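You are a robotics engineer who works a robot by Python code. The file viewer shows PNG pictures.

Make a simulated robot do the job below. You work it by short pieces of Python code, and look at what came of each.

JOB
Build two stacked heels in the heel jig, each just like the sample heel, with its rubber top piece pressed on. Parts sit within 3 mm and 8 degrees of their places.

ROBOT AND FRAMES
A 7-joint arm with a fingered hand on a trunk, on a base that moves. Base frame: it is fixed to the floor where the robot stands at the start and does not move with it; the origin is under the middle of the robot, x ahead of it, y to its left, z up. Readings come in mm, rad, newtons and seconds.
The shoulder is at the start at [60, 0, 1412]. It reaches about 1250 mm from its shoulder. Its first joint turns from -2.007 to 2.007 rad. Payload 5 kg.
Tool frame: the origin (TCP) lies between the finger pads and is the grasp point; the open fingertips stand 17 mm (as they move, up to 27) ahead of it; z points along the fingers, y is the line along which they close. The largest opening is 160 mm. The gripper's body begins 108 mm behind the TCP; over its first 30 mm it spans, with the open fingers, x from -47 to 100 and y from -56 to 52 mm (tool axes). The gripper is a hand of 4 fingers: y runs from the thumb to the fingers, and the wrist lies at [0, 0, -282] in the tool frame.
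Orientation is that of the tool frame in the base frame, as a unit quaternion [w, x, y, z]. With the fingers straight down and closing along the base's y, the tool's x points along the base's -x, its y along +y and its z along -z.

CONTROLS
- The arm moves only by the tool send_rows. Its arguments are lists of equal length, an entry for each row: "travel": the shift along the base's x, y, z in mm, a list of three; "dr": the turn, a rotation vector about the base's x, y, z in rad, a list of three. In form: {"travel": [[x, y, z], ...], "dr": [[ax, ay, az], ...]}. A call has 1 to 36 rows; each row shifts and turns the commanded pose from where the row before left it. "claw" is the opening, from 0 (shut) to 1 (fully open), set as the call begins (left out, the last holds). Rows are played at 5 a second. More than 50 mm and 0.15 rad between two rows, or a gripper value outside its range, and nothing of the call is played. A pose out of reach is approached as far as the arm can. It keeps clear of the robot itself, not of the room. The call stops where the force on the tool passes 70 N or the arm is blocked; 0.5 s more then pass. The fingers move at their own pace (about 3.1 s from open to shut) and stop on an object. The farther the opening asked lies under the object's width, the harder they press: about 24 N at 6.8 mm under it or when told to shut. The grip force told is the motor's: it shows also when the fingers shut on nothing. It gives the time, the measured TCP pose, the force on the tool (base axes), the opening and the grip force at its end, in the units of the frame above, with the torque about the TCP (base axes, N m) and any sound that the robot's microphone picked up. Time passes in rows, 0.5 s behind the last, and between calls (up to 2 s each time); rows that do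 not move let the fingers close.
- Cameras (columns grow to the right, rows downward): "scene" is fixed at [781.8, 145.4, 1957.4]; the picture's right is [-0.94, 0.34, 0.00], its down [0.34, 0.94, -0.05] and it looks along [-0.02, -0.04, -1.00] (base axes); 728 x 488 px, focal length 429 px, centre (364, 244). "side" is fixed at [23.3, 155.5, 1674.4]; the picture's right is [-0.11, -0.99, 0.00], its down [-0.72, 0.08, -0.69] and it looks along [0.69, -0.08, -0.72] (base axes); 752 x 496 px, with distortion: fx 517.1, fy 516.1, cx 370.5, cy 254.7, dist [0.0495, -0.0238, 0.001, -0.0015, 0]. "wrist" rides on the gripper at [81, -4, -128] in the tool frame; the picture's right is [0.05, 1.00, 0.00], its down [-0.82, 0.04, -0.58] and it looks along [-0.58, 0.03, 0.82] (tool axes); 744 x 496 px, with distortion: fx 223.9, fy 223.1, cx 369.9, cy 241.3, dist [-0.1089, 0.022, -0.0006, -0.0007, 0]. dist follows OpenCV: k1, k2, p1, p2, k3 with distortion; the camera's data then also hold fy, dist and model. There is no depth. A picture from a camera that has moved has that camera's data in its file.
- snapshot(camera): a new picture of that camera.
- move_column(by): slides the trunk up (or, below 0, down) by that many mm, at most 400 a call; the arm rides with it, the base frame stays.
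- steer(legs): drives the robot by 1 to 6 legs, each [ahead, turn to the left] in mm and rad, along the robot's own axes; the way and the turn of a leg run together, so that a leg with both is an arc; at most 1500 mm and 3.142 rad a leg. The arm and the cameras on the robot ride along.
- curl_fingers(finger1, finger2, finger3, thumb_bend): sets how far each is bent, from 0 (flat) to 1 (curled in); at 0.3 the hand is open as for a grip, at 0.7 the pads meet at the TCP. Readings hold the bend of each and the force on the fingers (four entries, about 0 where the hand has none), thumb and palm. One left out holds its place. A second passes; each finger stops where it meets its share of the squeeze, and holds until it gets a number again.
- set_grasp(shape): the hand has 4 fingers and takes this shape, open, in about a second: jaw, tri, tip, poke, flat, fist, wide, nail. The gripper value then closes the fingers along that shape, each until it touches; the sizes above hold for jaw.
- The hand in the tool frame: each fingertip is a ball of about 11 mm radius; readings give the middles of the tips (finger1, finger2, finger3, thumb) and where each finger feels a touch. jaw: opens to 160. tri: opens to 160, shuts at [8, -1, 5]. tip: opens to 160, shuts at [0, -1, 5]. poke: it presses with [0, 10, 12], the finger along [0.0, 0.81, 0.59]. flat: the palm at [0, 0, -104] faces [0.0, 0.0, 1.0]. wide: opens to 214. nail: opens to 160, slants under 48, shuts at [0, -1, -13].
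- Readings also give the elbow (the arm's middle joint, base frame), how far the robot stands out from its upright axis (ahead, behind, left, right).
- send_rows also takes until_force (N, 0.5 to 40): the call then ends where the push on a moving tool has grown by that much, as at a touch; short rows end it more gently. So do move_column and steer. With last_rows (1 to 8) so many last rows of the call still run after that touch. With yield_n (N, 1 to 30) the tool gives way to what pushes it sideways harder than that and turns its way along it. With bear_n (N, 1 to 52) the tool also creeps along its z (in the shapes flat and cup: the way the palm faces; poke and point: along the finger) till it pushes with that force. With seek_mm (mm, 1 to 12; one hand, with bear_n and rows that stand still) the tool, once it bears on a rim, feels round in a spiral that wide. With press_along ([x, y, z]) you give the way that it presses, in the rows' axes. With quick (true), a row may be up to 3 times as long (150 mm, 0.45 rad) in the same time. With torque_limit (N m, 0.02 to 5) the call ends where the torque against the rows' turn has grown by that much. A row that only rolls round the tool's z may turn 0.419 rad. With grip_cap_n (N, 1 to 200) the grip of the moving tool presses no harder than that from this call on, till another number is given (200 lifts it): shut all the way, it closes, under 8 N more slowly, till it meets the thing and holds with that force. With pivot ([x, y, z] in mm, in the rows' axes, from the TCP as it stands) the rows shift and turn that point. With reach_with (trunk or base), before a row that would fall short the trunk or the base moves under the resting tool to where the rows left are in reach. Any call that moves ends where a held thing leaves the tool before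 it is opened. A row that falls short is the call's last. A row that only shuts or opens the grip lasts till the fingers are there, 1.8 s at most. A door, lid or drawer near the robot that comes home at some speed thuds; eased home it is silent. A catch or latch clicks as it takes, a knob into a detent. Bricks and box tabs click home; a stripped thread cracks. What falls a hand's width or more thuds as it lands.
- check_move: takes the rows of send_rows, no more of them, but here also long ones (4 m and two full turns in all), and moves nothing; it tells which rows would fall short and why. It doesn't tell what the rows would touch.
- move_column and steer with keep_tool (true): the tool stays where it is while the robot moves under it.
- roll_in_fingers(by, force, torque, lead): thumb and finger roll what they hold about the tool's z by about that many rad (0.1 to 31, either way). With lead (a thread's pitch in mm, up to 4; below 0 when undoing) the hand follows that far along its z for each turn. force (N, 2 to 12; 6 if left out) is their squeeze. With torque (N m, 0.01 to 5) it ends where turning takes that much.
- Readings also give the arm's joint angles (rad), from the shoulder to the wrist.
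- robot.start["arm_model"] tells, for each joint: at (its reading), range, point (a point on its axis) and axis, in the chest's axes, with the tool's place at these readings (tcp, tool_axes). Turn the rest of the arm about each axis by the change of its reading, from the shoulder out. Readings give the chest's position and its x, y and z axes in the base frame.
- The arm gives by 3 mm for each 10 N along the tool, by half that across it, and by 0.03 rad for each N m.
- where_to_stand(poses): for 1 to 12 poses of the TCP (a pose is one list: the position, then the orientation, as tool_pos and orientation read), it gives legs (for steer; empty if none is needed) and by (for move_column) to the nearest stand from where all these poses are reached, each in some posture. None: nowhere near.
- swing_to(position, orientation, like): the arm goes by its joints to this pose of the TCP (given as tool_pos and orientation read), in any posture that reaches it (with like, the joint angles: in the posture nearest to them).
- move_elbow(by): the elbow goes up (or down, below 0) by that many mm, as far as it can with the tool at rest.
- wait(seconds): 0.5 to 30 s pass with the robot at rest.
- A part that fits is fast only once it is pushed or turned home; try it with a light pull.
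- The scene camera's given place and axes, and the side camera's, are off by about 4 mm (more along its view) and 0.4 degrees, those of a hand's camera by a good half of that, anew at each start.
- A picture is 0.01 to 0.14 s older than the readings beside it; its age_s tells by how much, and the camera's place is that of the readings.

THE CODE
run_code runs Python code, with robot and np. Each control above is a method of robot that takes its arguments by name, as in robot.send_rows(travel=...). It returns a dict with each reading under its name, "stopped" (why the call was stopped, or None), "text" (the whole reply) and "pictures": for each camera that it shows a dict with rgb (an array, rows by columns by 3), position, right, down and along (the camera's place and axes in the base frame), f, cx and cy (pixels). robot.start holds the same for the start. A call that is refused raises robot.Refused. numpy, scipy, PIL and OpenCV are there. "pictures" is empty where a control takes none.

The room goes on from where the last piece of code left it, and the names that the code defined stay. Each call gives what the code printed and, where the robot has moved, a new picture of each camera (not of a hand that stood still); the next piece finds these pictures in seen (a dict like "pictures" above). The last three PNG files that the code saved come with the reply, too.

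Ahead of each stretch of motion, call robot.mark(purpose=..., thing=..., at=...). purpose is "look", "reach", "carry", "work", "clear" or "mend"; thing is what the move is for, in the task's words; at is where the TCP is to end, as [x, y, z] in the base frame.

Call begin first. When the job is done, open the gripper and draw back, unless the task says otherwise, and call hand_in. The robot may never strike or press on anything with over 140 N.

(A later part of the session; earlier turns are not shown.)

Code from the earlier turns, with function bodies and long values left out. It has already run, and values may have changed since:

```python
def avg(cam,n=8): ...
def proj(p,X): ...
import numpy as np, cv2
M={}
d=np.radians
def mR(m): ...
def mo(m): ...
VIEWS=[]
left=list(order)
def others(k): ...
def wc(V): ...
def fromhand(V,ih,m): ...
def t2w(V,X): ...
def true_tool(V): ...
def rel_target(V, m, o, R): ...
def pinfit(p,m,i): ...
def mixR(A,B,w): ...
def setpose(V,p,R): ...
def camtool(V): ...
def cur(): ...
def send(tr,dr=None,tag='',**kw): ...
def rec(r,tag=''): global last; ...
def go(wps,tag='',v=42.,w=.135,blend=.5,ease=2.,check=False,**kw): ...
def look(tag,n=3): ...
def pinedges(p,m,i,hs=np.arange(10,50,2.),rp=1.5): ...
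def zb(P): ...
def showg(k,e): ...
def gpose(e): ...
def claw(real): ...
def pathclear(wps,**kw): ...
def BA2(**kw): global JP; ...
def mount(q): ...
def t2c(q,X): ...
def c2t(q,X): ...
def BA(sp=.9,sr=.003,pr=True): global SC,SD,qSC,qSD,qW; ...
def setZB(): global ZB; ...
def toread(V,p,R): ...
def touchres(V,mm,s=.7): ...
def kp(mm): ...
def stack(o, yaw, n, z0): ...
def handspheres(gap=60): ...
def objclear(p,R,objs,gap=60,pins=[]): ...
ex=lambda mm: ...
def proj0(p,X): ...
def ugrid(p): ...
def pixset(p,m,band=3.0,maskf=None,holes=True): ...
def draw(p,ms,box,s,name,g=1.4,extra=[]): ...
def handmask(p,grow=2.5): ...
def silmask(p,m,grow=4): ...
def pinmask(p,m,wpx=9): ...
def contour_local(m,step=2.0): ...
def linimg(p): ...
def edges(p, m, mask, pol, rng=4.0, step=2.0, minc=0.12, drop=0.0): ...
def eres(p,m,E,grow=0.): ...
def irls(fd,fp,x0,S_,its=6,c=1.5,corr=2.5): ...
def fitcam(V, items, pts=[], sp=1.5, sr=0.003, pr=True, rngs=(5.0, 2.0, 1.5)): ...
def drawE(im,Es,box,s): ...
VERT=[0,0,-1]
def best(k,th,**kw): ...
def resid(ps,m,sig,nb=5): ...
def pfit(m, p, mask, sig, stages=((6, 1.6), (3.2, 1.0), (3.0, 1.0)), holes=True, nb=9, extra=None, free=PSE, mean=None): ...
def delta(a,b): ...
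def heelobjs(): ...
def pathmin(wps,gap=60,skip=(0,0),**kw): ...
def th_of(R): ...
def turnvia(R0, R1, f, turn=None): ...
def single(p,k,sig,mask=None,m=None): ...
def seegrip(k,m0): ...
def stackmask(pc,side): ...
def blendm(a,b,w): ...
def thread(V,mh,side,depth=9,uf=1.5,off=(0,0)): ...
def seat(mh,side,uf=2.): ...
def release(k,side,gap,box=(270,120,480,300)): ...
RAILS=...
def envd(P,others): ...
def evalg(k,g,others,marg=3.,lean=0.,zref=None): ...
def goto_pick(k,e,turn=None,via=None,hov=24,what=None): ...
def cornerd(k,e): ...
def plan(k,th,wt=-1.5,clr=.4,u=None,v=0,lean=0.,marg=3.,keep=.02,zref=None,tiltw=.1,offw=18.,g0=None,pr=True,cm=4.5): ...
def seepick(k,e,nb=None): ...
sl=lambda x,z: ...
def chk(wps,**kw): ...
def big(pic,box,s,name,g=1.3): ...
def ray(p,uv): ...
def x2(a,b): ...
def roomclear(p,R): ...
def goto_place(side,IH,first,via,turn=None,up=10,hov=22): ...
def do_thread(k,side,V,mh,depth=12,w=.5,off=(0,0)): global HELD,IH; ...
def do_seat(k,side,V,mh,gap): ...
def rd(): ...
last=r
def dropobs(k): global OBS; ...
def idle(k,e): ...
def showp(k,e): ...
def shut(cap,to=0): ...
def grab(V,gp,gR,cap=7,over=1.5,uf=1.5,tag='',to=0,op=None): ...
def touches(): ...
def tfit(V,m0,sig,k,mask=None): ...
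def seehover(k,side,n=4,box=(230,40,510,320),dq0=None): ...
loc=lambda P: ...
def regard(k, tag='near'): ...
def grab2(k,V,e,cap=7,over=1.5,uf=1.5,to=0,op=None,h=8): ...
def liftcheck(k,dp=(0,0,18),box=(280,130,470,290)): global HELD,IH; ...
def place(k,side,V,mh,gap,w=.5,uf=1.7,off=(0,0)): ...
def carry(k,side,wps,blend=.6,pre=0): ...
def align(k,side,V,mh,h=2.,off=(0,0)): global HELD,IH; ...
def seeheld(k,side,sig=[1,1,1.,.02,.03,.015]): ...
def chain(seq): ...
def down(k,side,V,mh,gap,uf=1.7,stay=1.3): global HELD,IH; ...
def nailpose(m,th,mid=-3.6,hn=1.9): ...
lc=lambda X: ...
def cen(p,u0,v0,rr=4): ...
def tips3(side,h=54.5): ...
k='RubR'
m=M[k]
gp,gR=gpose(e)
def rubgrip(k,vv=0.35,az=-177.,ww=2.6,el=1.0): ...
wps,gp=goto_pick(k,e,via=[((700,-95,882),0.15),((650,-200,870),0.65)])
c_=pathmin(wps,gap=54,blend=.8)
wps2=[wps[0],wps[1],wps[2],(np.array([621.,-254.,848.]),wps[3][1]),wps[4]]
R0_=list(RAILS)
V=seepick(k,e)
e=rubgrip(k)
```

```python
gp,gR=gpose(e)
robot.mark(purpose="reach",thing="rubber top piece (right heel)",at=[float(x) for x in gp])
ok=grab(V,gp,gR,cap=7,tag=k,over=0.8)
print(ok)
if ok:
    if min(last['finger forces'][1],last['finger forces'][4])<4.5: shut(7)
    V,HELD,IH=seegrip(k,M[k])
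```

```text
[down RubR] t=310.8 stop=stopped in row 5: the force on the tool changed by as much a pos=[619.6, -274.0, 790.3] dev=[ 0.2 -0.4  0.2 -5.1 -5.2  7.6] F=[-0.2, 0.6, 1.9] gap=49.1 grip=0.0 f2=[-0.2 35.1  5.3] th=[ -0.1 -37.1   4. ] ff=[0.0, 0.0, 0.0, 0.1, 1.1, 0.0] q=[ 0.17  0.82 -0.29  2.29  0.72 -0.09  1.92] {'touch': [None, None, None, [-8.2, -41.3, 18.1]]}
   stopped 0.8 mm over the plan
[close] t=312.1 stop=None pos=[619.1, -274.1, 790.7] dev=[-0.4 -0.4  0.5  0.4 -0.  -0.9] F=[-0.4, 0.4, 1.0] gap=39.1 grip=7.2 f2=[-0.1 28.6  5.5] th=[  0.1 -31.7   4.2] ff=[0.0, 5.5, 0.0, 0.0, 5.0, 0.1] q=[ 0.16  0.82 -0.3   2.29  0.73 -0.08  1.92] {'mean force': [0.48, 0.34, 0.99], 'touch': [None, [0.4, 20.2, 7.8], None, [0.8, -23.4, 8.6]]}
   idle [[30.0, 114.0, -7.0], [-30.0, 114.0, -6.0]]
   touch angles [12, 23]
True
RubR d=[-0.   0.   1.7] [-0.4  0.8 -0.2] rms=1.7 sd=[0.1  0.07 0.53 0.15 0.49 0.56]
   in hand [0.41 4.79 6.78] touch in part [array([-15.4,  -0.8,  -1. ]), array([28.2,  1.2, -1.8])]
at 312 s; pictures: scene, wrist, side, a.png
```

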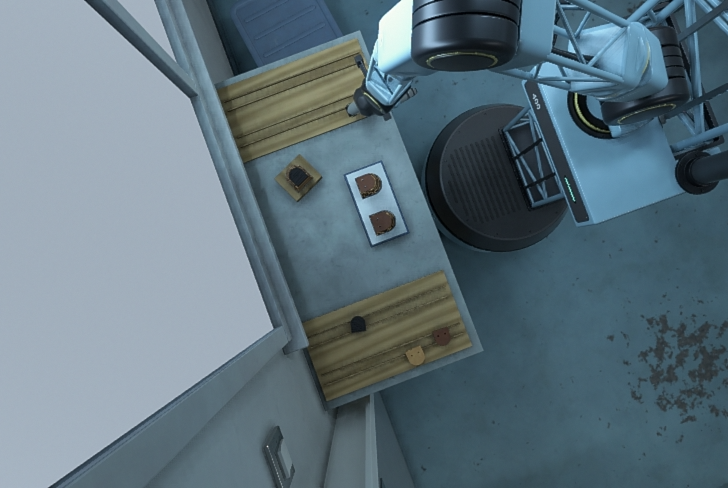

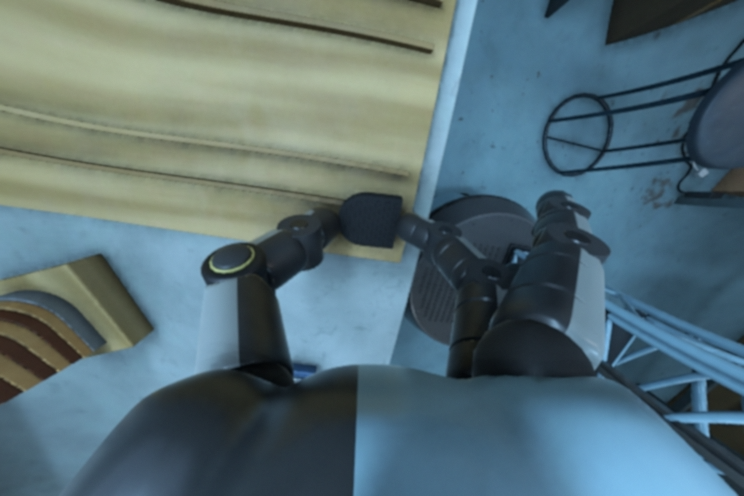

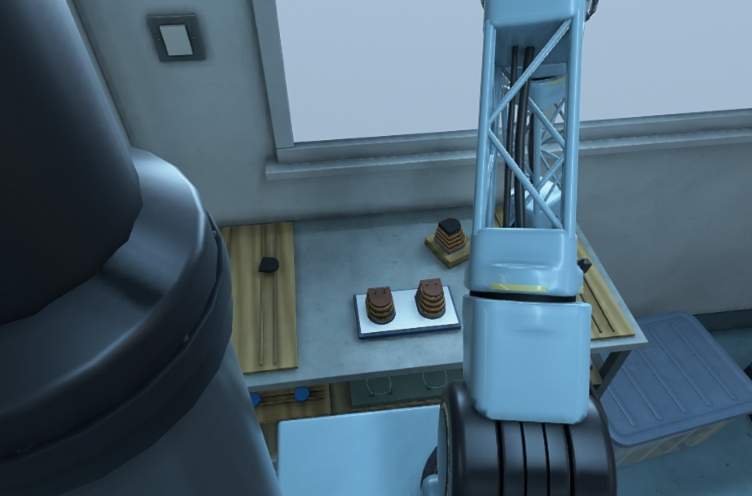

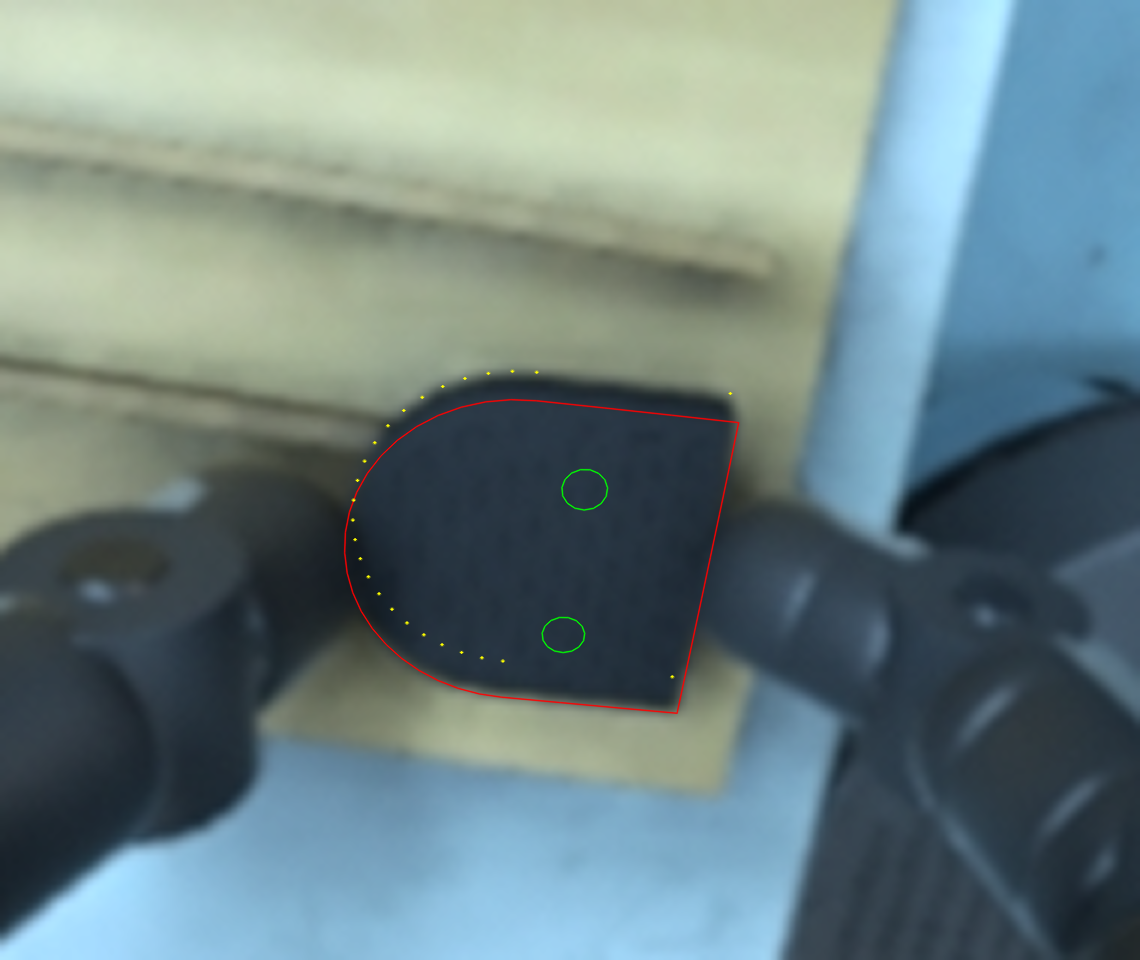

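```python
side='R'
IH=(IH[0]+np.array([-0.5,0.05,0.85]),IH[1])
wps,hp=goto_place(side,IH,first=[(0,5,26)],via=[((640,-215,868),0.3),((680,-120,885),0.72)],turn=180,up=9.5)
print([ (np.round(w[0],1).tolist(), round(float(th_of(w[1])),1)) for w in wps])
chk(wps,blend=0.6)
print(pathmin(wps,gap=44,blend=0.6))
```

```text
hover [712.4 -54.9 860.3] 94.1 [ 0. -0. -1.]
[([619.0, -268.9, 816.1], -82.4), ([640.0, -215.0, 868.0], -29.5), ([680.0, -120.0, 885.0], 44.6), ([712.4, -54.9, 882.3], 94.1), ([712.4, -54.9, 860.3], 94.1)]
27 every row is in reach
fingertips at the last pose, as now bent (base frame): [[825.0, -16.0, 867.0], [742.0, -52.0, 854.0], [829.0, -76.0, 866.0], [682.0, -57.0, 856.0]]
rows 27 sample 39.0 heels [156. 156. 152. 140.  34.  35.  22.  15.] 34.0 room 137.0
[[181.53 156.1  286.59]
 [182.34 155.97 283.75]
 [182.07 151.81 278.36]
 [177.5  139.99 275.78]
 [173.55 128.32 275.01]
 [171.16 118.51 275.73]
 [171.07 110.92 277.9 ]
 [173.24 105.8  278.59]
 [177.39 102.79 271.5 ]
 [181.51  99.2  264.86]
 [182.46  92.59 257.61]
 [182.7   86.19 251.48]
 [183.67  80.59 246.77]
 [184.74  76.29 243.2 ]
 [184.72  72.41 237.73]
 [177.19  68.03 233.7 ]
 [152.63  64.02 221.54]
 [127.68  60.83 203.96]
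 [103.69  58.37 188.18]
 [ 81.63  55.77 174.22]
 [ 62.96  52.05 162.05]
 [ 48.4   48.5  152.16]
 [ 44.27  42.45 144.68]
 [ 46.55  36.58 139.64]
 [ 38.58  33.89 137.03]
 [ 45.14  34.83 136.77]
 [ 42.28  22.23 137.56]
 [ 39.27  14.83 140.38]]
at 312 s; pictures: scene, wrist, side
```

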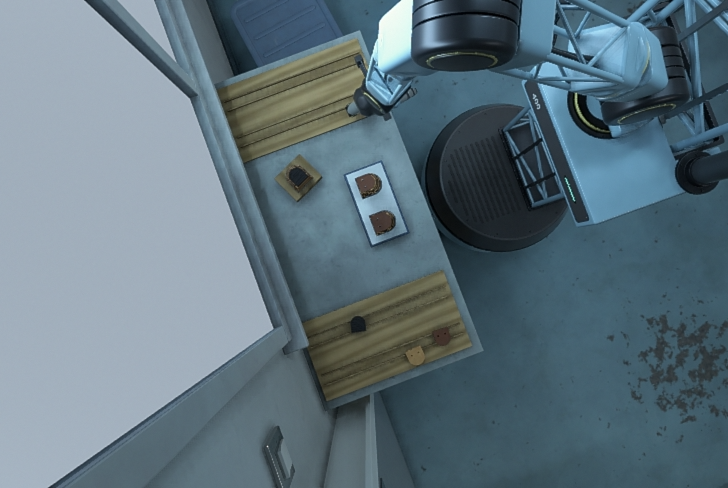

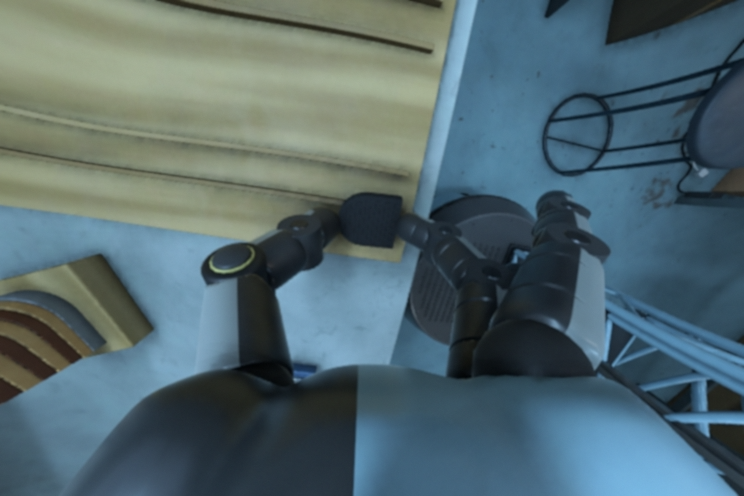

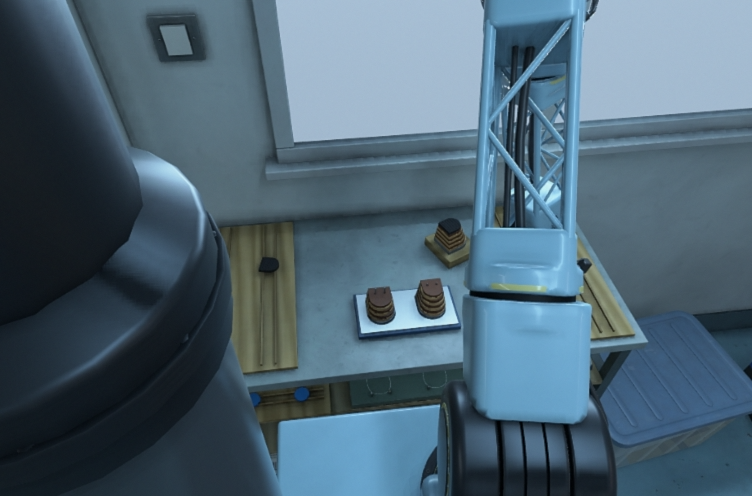

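```python
robot.mark(purpose="carry",thing="rubber top piece (right heel)",at=[float(x) for x in wps[-1][0]])
r=carry(k,side,wps)
V,mh=seehover(k,side)
print(fromhand(V,IH,HELD))
```

```text
[carry RubR] t=313.2 stop=stopped in row 4: the held thing left the tool; the commande pos=[620.8, -266.4, 813.4] dev=[ 0.9  1.  -0.3  0.8  1.8 10. ] F=[-1.0, 0.2, 0.0] gap=19.8 grip=0.0 f2=[-0.4 17.7  6.1] th=[  0.6 -23.7   3.9] ff=[0.0, 0.0, 0.0, 0.0, 0.0, 0.0] q=[ 0.12  0.77 -0.34  2.31  0.72 -0.04  1.89] {}
dq [ 0.58  0.86  1.    1.43 -0.53 -0.39  0.05] +- [0.8  1.22 1.16 2.65 2.85 2.8 ] rms 0.43 [8]
   touch n 1 [[0.4, 20.2, 7.8], [0.8, -23.4, 8.6]] h [0.6 0.4]
held d=[ 2.  -0.3 -0.9] [-1.3  0.4 -1.6] rms=4.3 sd=[0.21 0.16 0.45 0.54 0.92 0.69]
held x=618.6 y=-269.2 z=806.1 W=40.5 L=42.7 a=15.8 t=8.0 yaw=5.5 pit=1.0 rol=-17.9 e=1.00 rms=4.3 [0.4 0.5]
{'x': np.float64(616.592836557047), 'y': np.float64(-268.90575928722507), 'z': np.float64(806.9804744805303), 'yaw': np.float64(0.11712562726377339), 'pit': np.float64(0.01145419907439238), 'rol': np.float64(-0.2851814097957115), 'W': 40.5, 'L': 42.7, 'a': 15.8, 't': 8, 'rms': 1.6751652492916724, 'sigs': [0.4, 0.5], 'rh': 2.6, 'sd': array([0.1 , 0.07, 0.53, 0.  , 0.01, 0.01])}
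at 314 s; pictures: scene, wrist, side, a.png
```

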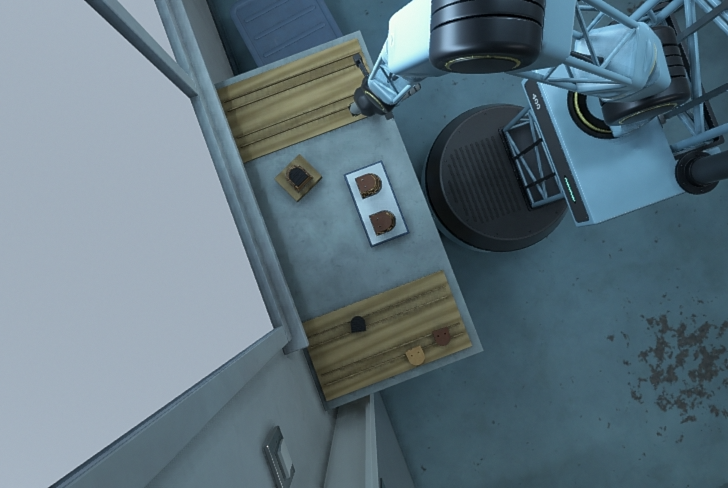

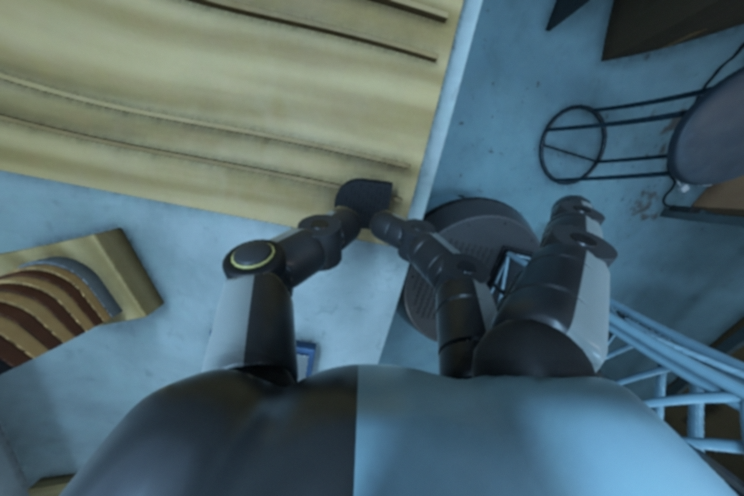

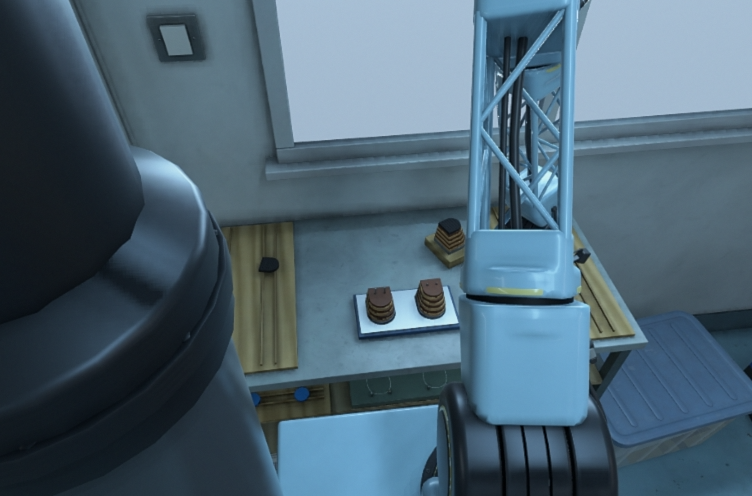

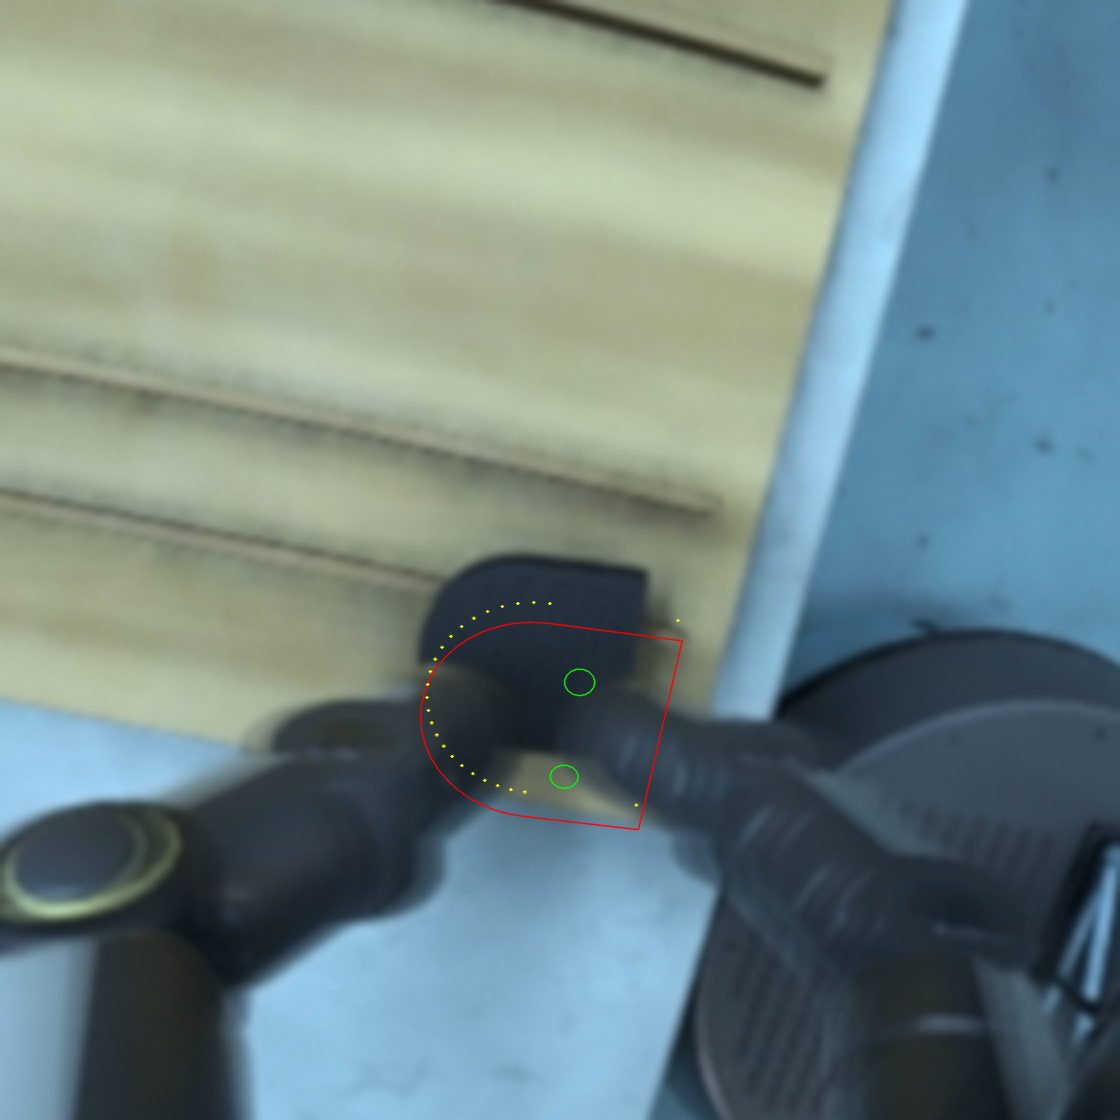

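```python
print(last)
if 'RubR' not in left: left.append('RubR')
VIEWS.pop()
V=look('RubR_slip',4)
pc=wc(V)
m0=dict(M[k]); m0['x']+=6
print(M[k])
big(pc,(300,140,440,260),8,'b.png',1.8)
s_=avg('scene',6); big(s_,(345,80,400,125),16,'c.png',1.8)
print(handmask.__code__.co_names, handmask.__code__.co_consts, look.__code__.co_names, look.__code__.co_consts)
```

```text
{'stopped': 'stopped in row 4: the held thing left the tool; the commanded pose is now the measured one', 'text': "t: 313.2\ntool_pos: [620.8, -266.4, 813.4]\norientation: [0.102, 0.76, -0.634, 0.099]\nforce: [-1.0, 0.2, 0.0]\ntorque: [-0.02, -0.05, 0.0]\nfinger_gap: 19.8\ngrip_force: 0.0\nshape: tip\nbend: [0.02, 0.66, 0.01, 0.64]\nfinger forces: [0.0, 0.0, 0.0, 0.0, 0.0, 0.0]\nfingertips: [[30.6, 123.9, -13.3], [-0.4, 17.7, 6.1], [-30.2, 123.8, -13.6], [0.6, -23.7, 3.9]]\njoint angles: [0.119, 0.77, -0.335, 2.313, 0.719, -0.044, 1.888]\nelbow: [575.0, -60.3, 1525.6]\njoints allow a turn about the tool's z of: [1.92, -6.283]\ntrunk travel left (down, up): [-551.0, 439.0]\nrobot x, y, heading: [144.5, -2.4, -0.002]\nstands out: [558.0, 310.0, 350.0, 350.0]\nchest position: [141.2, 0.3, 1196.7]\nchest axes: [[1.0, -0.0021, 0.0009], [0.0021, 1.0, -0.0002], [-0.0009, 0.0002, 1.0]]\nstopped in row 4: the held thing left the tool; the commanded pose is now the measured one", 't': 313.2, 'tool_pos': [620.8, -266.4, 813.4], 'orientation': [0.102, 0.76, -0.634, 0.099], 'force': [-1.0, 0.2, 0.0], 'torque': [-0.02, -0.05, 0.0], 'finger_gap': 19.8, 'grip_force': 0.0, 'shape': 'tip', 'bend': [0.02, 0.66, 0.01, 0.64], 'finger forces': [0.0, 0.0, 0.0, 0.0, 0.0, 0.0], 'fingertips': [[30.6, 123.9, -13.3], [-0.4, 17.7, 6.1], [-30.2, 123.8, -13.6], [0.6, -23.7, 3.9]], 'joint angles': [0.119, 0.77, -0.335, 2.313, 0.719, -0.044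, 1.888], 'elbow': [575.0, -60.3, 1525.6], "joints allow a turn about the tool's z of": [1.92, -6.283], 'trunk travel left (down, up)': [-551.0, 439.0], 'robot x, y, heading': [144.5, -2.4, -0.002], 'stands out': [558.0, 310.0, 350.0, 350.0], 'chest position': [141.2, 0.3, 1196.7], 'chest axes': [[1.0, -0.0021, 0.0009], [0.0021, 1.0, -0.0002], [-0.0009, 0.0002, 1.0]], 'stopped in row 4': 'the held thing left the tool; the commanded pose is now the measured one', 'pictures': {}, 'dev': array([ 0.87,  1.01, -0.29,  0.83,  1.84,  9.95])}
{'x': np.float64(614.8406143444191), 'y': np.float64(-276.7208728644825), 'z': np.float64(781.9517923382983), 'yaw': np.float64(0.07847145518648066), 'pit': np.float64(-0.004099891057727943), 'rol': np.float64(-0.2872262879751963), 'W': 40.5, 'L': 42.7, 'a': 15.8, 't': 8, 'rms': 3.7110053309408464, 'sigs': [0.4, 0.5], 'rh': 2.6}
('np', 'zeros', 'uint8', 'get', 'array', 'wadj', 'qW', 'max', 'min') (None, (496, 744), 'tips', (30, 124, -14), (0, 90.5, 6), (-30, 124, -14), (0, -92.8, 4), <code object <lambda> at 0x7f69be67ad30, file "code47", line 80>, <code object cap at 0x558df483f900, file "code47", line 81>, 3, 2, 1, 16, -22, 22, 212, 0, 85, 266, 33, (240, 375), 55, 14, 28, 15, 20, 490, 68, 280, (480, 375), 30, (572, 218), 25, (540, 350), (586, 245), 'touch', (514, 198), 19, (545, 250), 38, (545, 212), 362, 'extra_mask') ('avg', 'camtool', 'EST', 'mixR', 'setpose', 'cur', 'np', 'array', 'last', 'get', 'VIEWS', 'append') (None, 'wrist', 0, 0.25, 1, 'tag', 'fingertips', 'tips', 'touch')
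at 314 s; pictures: b.png, c.png
```

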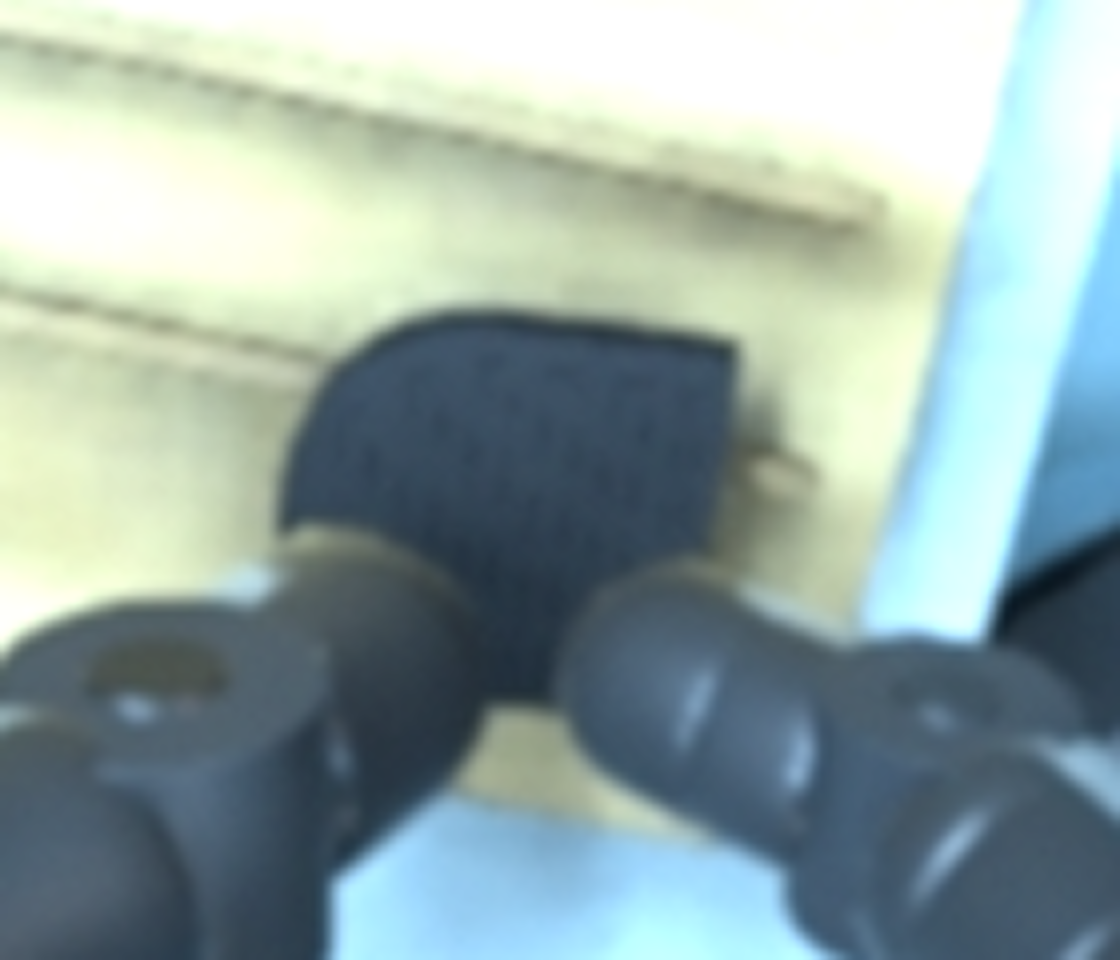

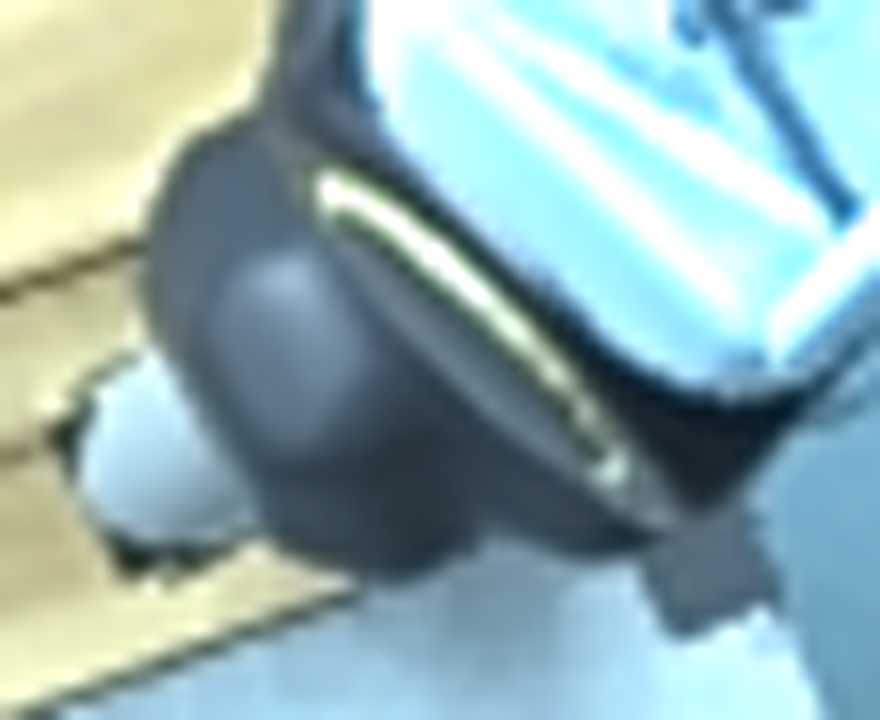

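```python
mk=handmask(pc).copy().astype(bool)
yy,xx=np.mgrid[:496,:744]
mk|=((xx-343)**2+(yy-223)**2<21**2)|((xx-386)**2+(yy-225)**2<20**2)
m1=pfit(m0,pc,mk,(4,4,0.5,0.1,0.01,0.03),holes=False)
print(m1); print(delta(M[k],m1))
draw(pc,[m1],(300,140,440,260),7,'a.png',1.3)
# the sample's top piece in earlier close views
cands=[]
for i,W_ in enumerate(VIEWS):
    try:
        p_=wc(W_); X=np.array([875.,-128,848]); rel=X-p_['position']; 
        if rel@p_['along']<20: continue
        uv=proj(p_,X[None])[0]
        if 25<uv[0]<720 and 25<uv[1]<470 and not handmask(p_)[int(uv[1]),int(uv[0])]:
            cands.append((round(np.linalg.norm(rel)),i,W_.get('tag'),np.round(uv)))
    except Exception as ex_: pass
cands.sort(key=lambda c:c[0]); print(cands[:12])
```

```text
{'x': np.float64(622.1152596262469), 'y': np.float64(-276.951766117141), 'z': np.float64(782.2520575205517), 'yaw': np.float64(0.10187298021667258), 'pit': np.float64(-0.005679601242210408), 'rol': np.float64(-0.28312233473287907), 'W': 40.5, 'L': 42.7, 'a': 15.8, 't': 8, 'rms': 1.576320502524041, 'sigs': [0.4, 0.5], 'rh': 2.6, 'sd': array([0.1 , 0.06, 0.45, 0.  , 0.01, 0.02])}
Traceback (most recent call last):
  File "code202", line 6, in <module>
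    print(m1); print(delta(M[k],m1))
                     ~~~~~^^^^^^^^^
  File "code53", line 35, in delta
    def delta(a,b): return f"d={np.round(mo(a)-mo(b),1)} {np.round(np.degrees([((a[k]-b[k]+np.pi)%(2*np.pi)-np.pi) for k in PSE[3:]]),1)} rms={a['rms']:.1f} sd={np.round(a['sd']*[1,1,1,57,57,57],2) if len(a['sd'])==6 else a['sd']}"
                                                                                                                                                                                                             ~^^^^^^
KeyError: 'sd'
at 314 s; pictures: none, as the robot has not moved
```

```python
draw(pc,[m1],(300,140,440,260),7,'a.png',1.3)
cands=[]
for i,W_ in enumerate(VIEWS):
    try:
        p_=wc(W_); X=np.array([875.,-128,848]); rel=X-p_['position']; 
        if rel@p_['along']<20: continue
        uv=proj(p_,X[None])[0]
        if 25<uv[0]<720 and 25<uv[1]<470 and not handmask(p_)[int(uv[1]),int(uv[0])]:
            cands.append((round(np.linalg.norm(rel)),i,W_.get('tag'),np.round(uv)))
    except Exception as ex_: pass
cands.sort(key=lambda c:c[0]); print(cands[:12])
for j,c_ in enumerate(cands[:2]):
    u,v=c_[3].astype(int); big(wc(VIEWS[c_[1]]),(max(0,u-70),max(0,v-70),min(744,u+70),min(496,v+70)),7,'bc'[j]+'.png',1.8)
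```

```text
[(205, 73, 'B3_grip', array([ 67., 309.])), (213, 74, 'B3_hover', array([68., 80.])), (215, 75, 'B3_al', array([85., 91.])), (216, 14, 'BaseR2_grip', array([680., 280.])), (216, 57, 'B7_hover', array([91., 93.])), (217, 72, 'B3', array([104., 280.])), (219, 33, 'T1_hover', array([ 84., 118.])), (227, 13, 'BaseR2', array([625., 251.])), (246, 12, 'drop', array([596., 201.])), (325, 47, 'B6_rel', array([176., 357.])), (331, 62, 'B8_rel', array([181., 340.])), (358, 1, 'overjig', array([347., 335.]))]
at 314 s; pictures: a.png, b.png, c.png
```

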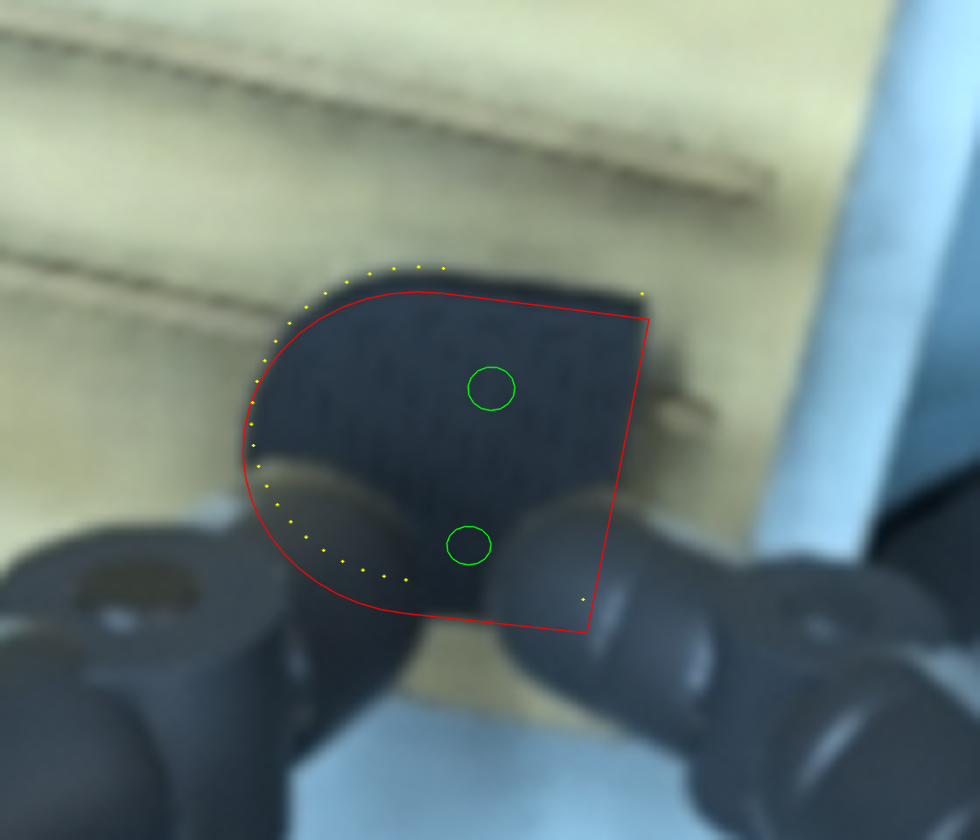

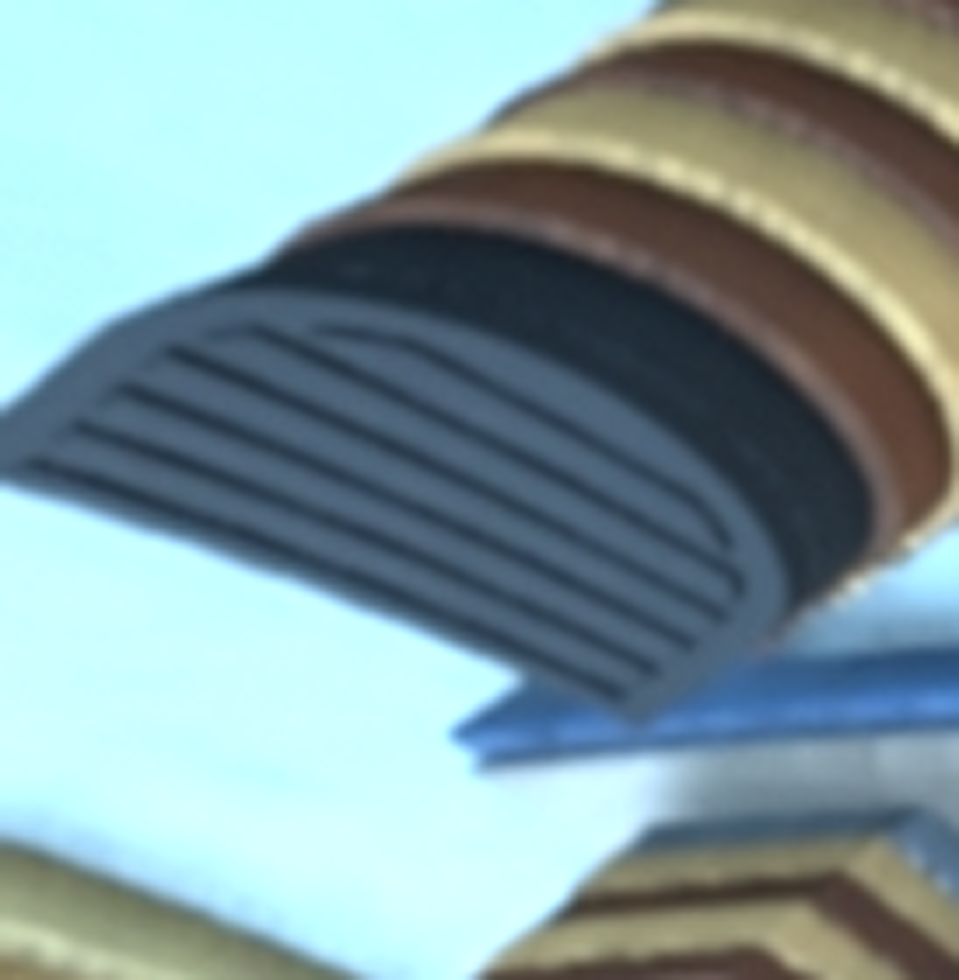

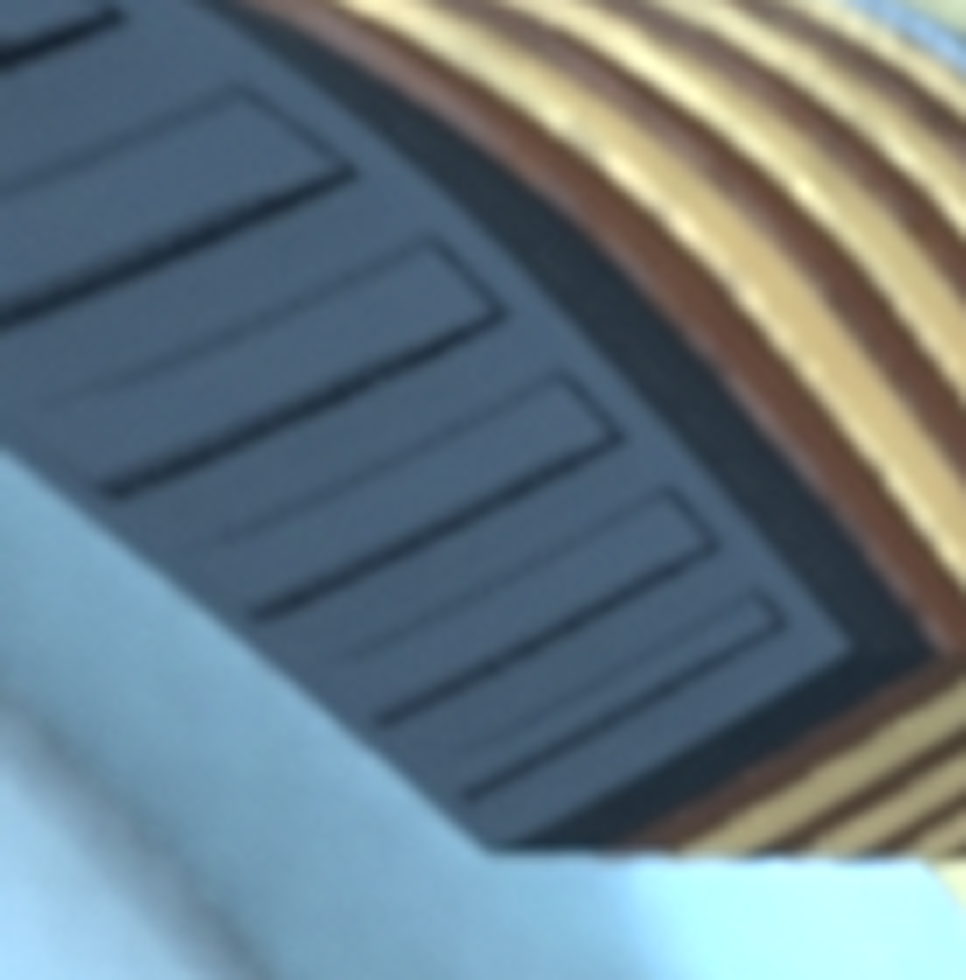

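```python
dropobs(k); M[k]=m1
e=best(k,-85,zref=VERT)
gp,gR=gpose(e)
print([np.round(mR(M[k]).T@(b-mo(M[k])),1) for b in (e['b1'],e['b2'])])
wps=[(gp+np.array([0,0,20.]),gR)]
chk(wps)
robot.mark(purpose="mend",thing="rubber top piece (right heel)",at=[float(x) for x in gp])
r=go(wps,'over RubR',w=0.06,claw=claw(53))
R0_=list(RAILS); V=seepick(k,e); RAILS[:]=R0_
print(M[k])
e=plan(k,-86,zref=VERT,g0=e['g'],clr=0.6)
print([np.round(mR(M[k]).T@(b-mo(M[k])),1) for b in (e['b1'],e['b2'])])
```

```text
dropped 8
RubR cost 1.7 th -88 jig 87 uvw [10.   1.6  0.5] dir [176.   2.] ang [7. 6.] w [0.7 0.4] off 3 gap 42.8 {'board': 0.0, 'rail': 0.4} {}
      idle {'rail': -0.0, 'board': 3.5} tcp [ 627.2 -274.4  787.4] z [-0.01 -0.   -1.  ]
[array([-25.1,   4.2,   0.7]), array([37.4, -0.4,  0.4])]
5 every row is in reach
fingertips at the last pose, as now bent (base frame): [[504.0, -308.0, 823.0], [618.0, -274.0, 802.0], [502.0, -248.0, 824.0], [644.0, -274.0, 804.0]]
[over RubR] t=315.9 stop=None pos=[627.9, -274.6, 807.2] dev=[ 0.7 -0.2 -0.2 -1.4  5.9 -1.4] F=[-0.4, 0.2, 0.8] gap=48.1 grip=0.0 f2=[ 0.1 35.6  5.3] th=[  0.  -37.2   3.1] ff=[0.1, 0.1, 0.1, 0.0, 0.1, 0.1] q=[ 0.33  0.77 -0.27  2.18  0.73  0.28  1.87] {}
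RubR d=[0.6 0.1 0.5] [0.4 1.1 0.9] rms=2.6 sd=[0.1  0.24 0.55 0.21 0.35 0.32]
jig shift [ 0.08  0.04 -0.07]
dq [ 0. -0.  0. -0.  0.  0.] mount [ 0.22  1.13 -0.99]
ZB 769.0 B2 775.2
{'x': np.float64(622.7324552942697), 'y': np.float64(-276.95474606867566), 'z': np.float64(782.9841653039258), 'yaw': np.float64(0.10996029665277926), 'pit': np.float64(0.01339280589340075), 'rol': np.float64(-0.2687394426586853), 'W': 40.5, 'L': 42.7, 'a': 15.8, 't': 8, 'rms': 1.576320502524041, 'sigs': [0.4, 0.5], 'rh': 2.6, 'sd': array([0.1 , 0.06, 0.45, 0.  , 0.01, 0.02])}
RubR cost 1.3 th -88 jig 87 uvw [13.5  1.9  0.1] dir [176.   1.] ang [7. 7.] w [-0.3  0.5] off 4 gap 42.9 {'board': 0.0, 'rail': 0.6} {}
      idle {'rail': 0.0, 'board': 3.8} tcp [ 627.7 -273.9  787.4] z [-0.01 -0.   -1.  ]
[array([-25.1,   4.9,  -0.3]), array([37.4,  0. ,  0.5])]
at 316 s; pictures: scene, wrist, side, a.png
```

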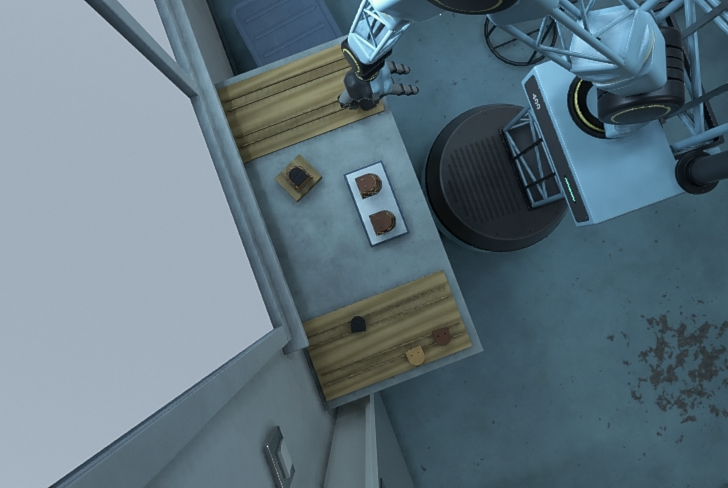

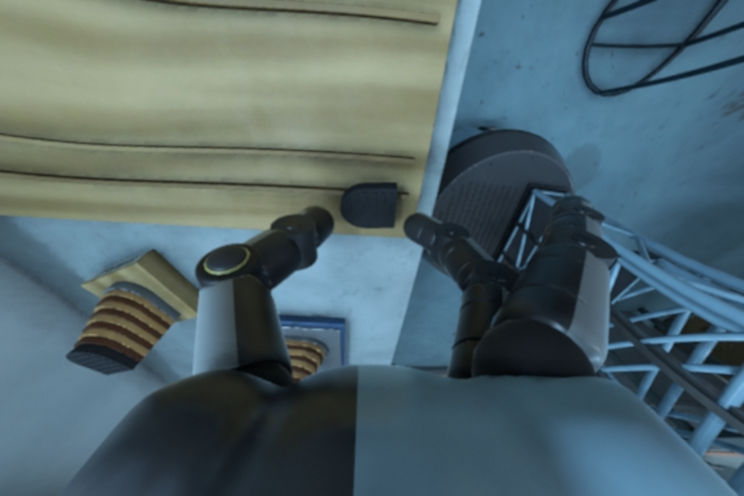

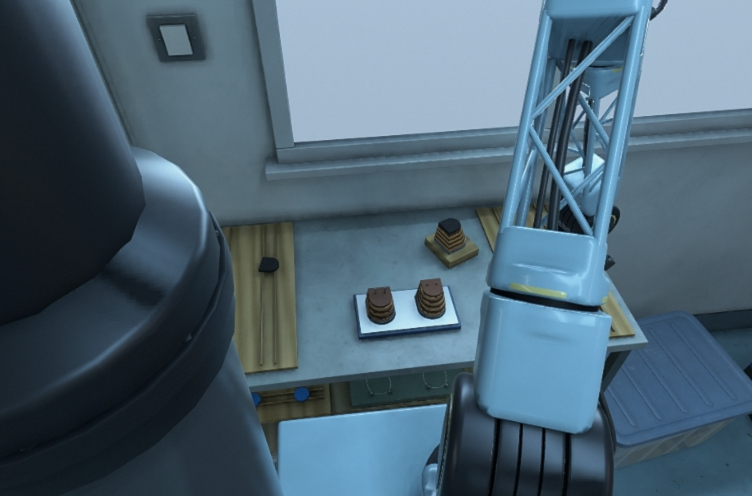

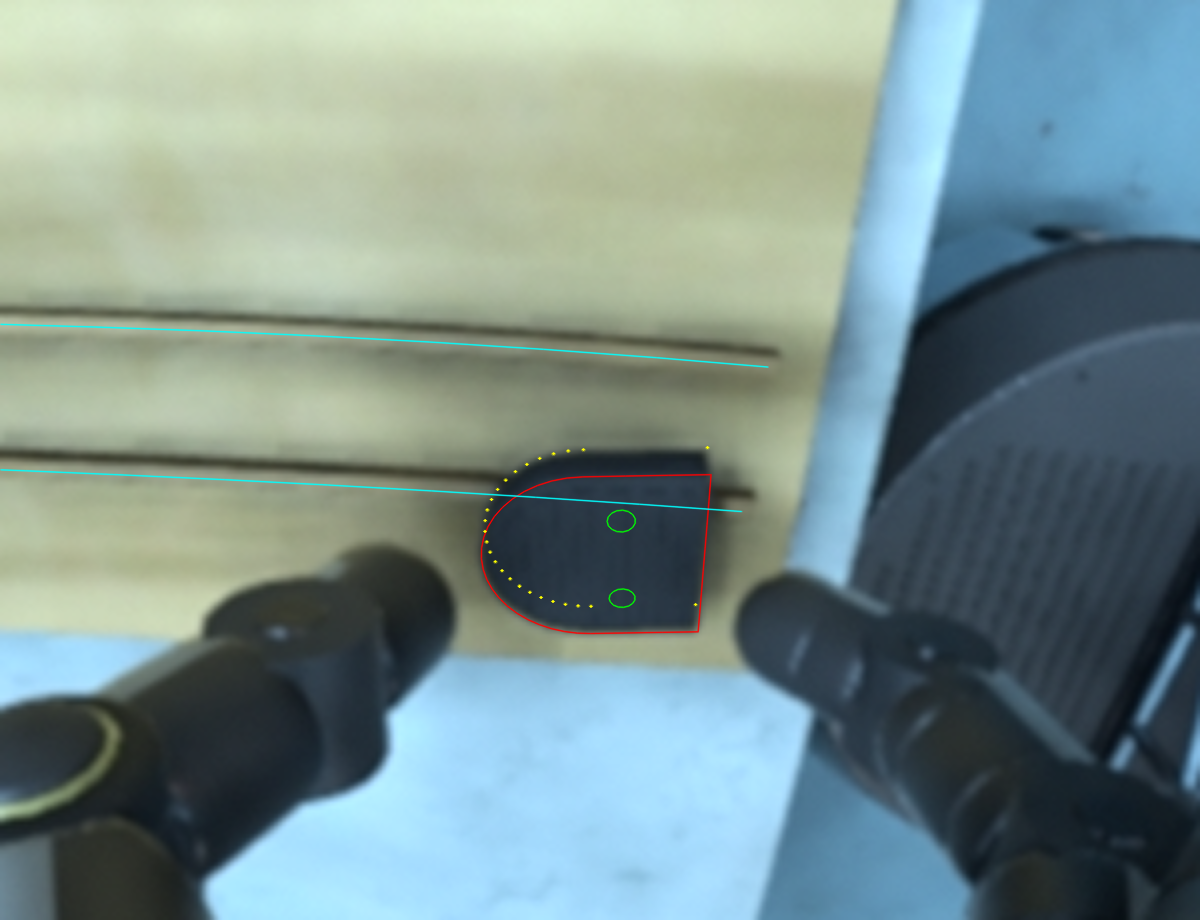

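```python
g=e['g'].copy(); g[1]-=0.6; g[3]+=d(1.3); g[2]+=0.15
e2=evalg(k,g,others(k),zref=VERT); e2['g']=g
gp,gR=gpose(e2); print(gp,th_of(gR),e2['b1'],e2['b2'],e2['ang'],e2['cl'])
robot.mark(purpose="mend",thing="rubber top piece (right heel)",at=[float(x) for x in gp])
ok=grab(V,gp,gR,cap=8,tag=k,over=1.5)
print(ok)
if ok:
    if min(last['finger forces'][1],last['finger forces'][4])<5: shut(8)
    V,HELD,IH=seegrip(k,M[k])
```

```text
[ 627.82 -274.66  787.79] -86.5634843069646 [ 597.41 -276.48  782.25] [ 659.88 -272.73  783.09] (np.float64(4.343745486348999), np.float64(5.663714881672932)) {'board': np.float64(0.1688517752511416), 'rail': np.float64(-0.8887777642915466)}
[down RubR] t=317.6 stop=stopped in row 4: the force on the tool changed by as much a pos=[628.3, -273.9, 788.2] dev=[ 0.5  0.8 -0.   3.4 -3.9  0.9] F=[-0.5, 0.1, 1.4] gap=49.1 grip=0.1 f2=[ 0.1 35.6  5.3] th=[  0.  -37.2   3.1] ff=[0.0, 0.0, 0.0, 0.1, 0.8, 0.0] q=[ 0.37  0.81 -0.23  2.17  0.73  0.24  1.83] {'touch': [None, None, None, [2.1, -41.3, 17.7]]}
   stopped 0.4 mm over the plan
[close] t=318.9 stop=None pos=[628.3, -273.8, 788.3] dev=[ 0.3  0.6  0.1  2.4 -2.7  0.6] F=[0.4, 0.0, -0.2] gap=40.0 grip=8.3 f2=[-0.7 29.   5.7] th=[  0.3 -32.8   4.4] ff=[0.0, 6.9, 0.0, 0.0, 7.0, 0.1] q=[ 0.37  0.81 -0.23  2.17  0.73  0.24  1.83] {'mean force': [0.19, 0.11, 1.59], 'touch': [None, [-0.2, 21.0, 6.3], None, [0.4, -24.0, 7.4]]}
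   idle [[30.0, 114.0, -7.0], [-30.0, 115.0, -6.0]]
   touch angles [2, 17]
True
RubR d=[0.8 0.1 0.4] [-1.   1.6 -0.5] rms=2.3 sd=[0.11 0.26 0.53 0.21 0.34 0.34]
   in hand [2.2  4.81 4.67] touch in part [array([-16.1,   3.4,  -1.2]), array([28.9,  1.3, -1.5])]
at 319 s; pictures: scene, wrist, side, a.png
```

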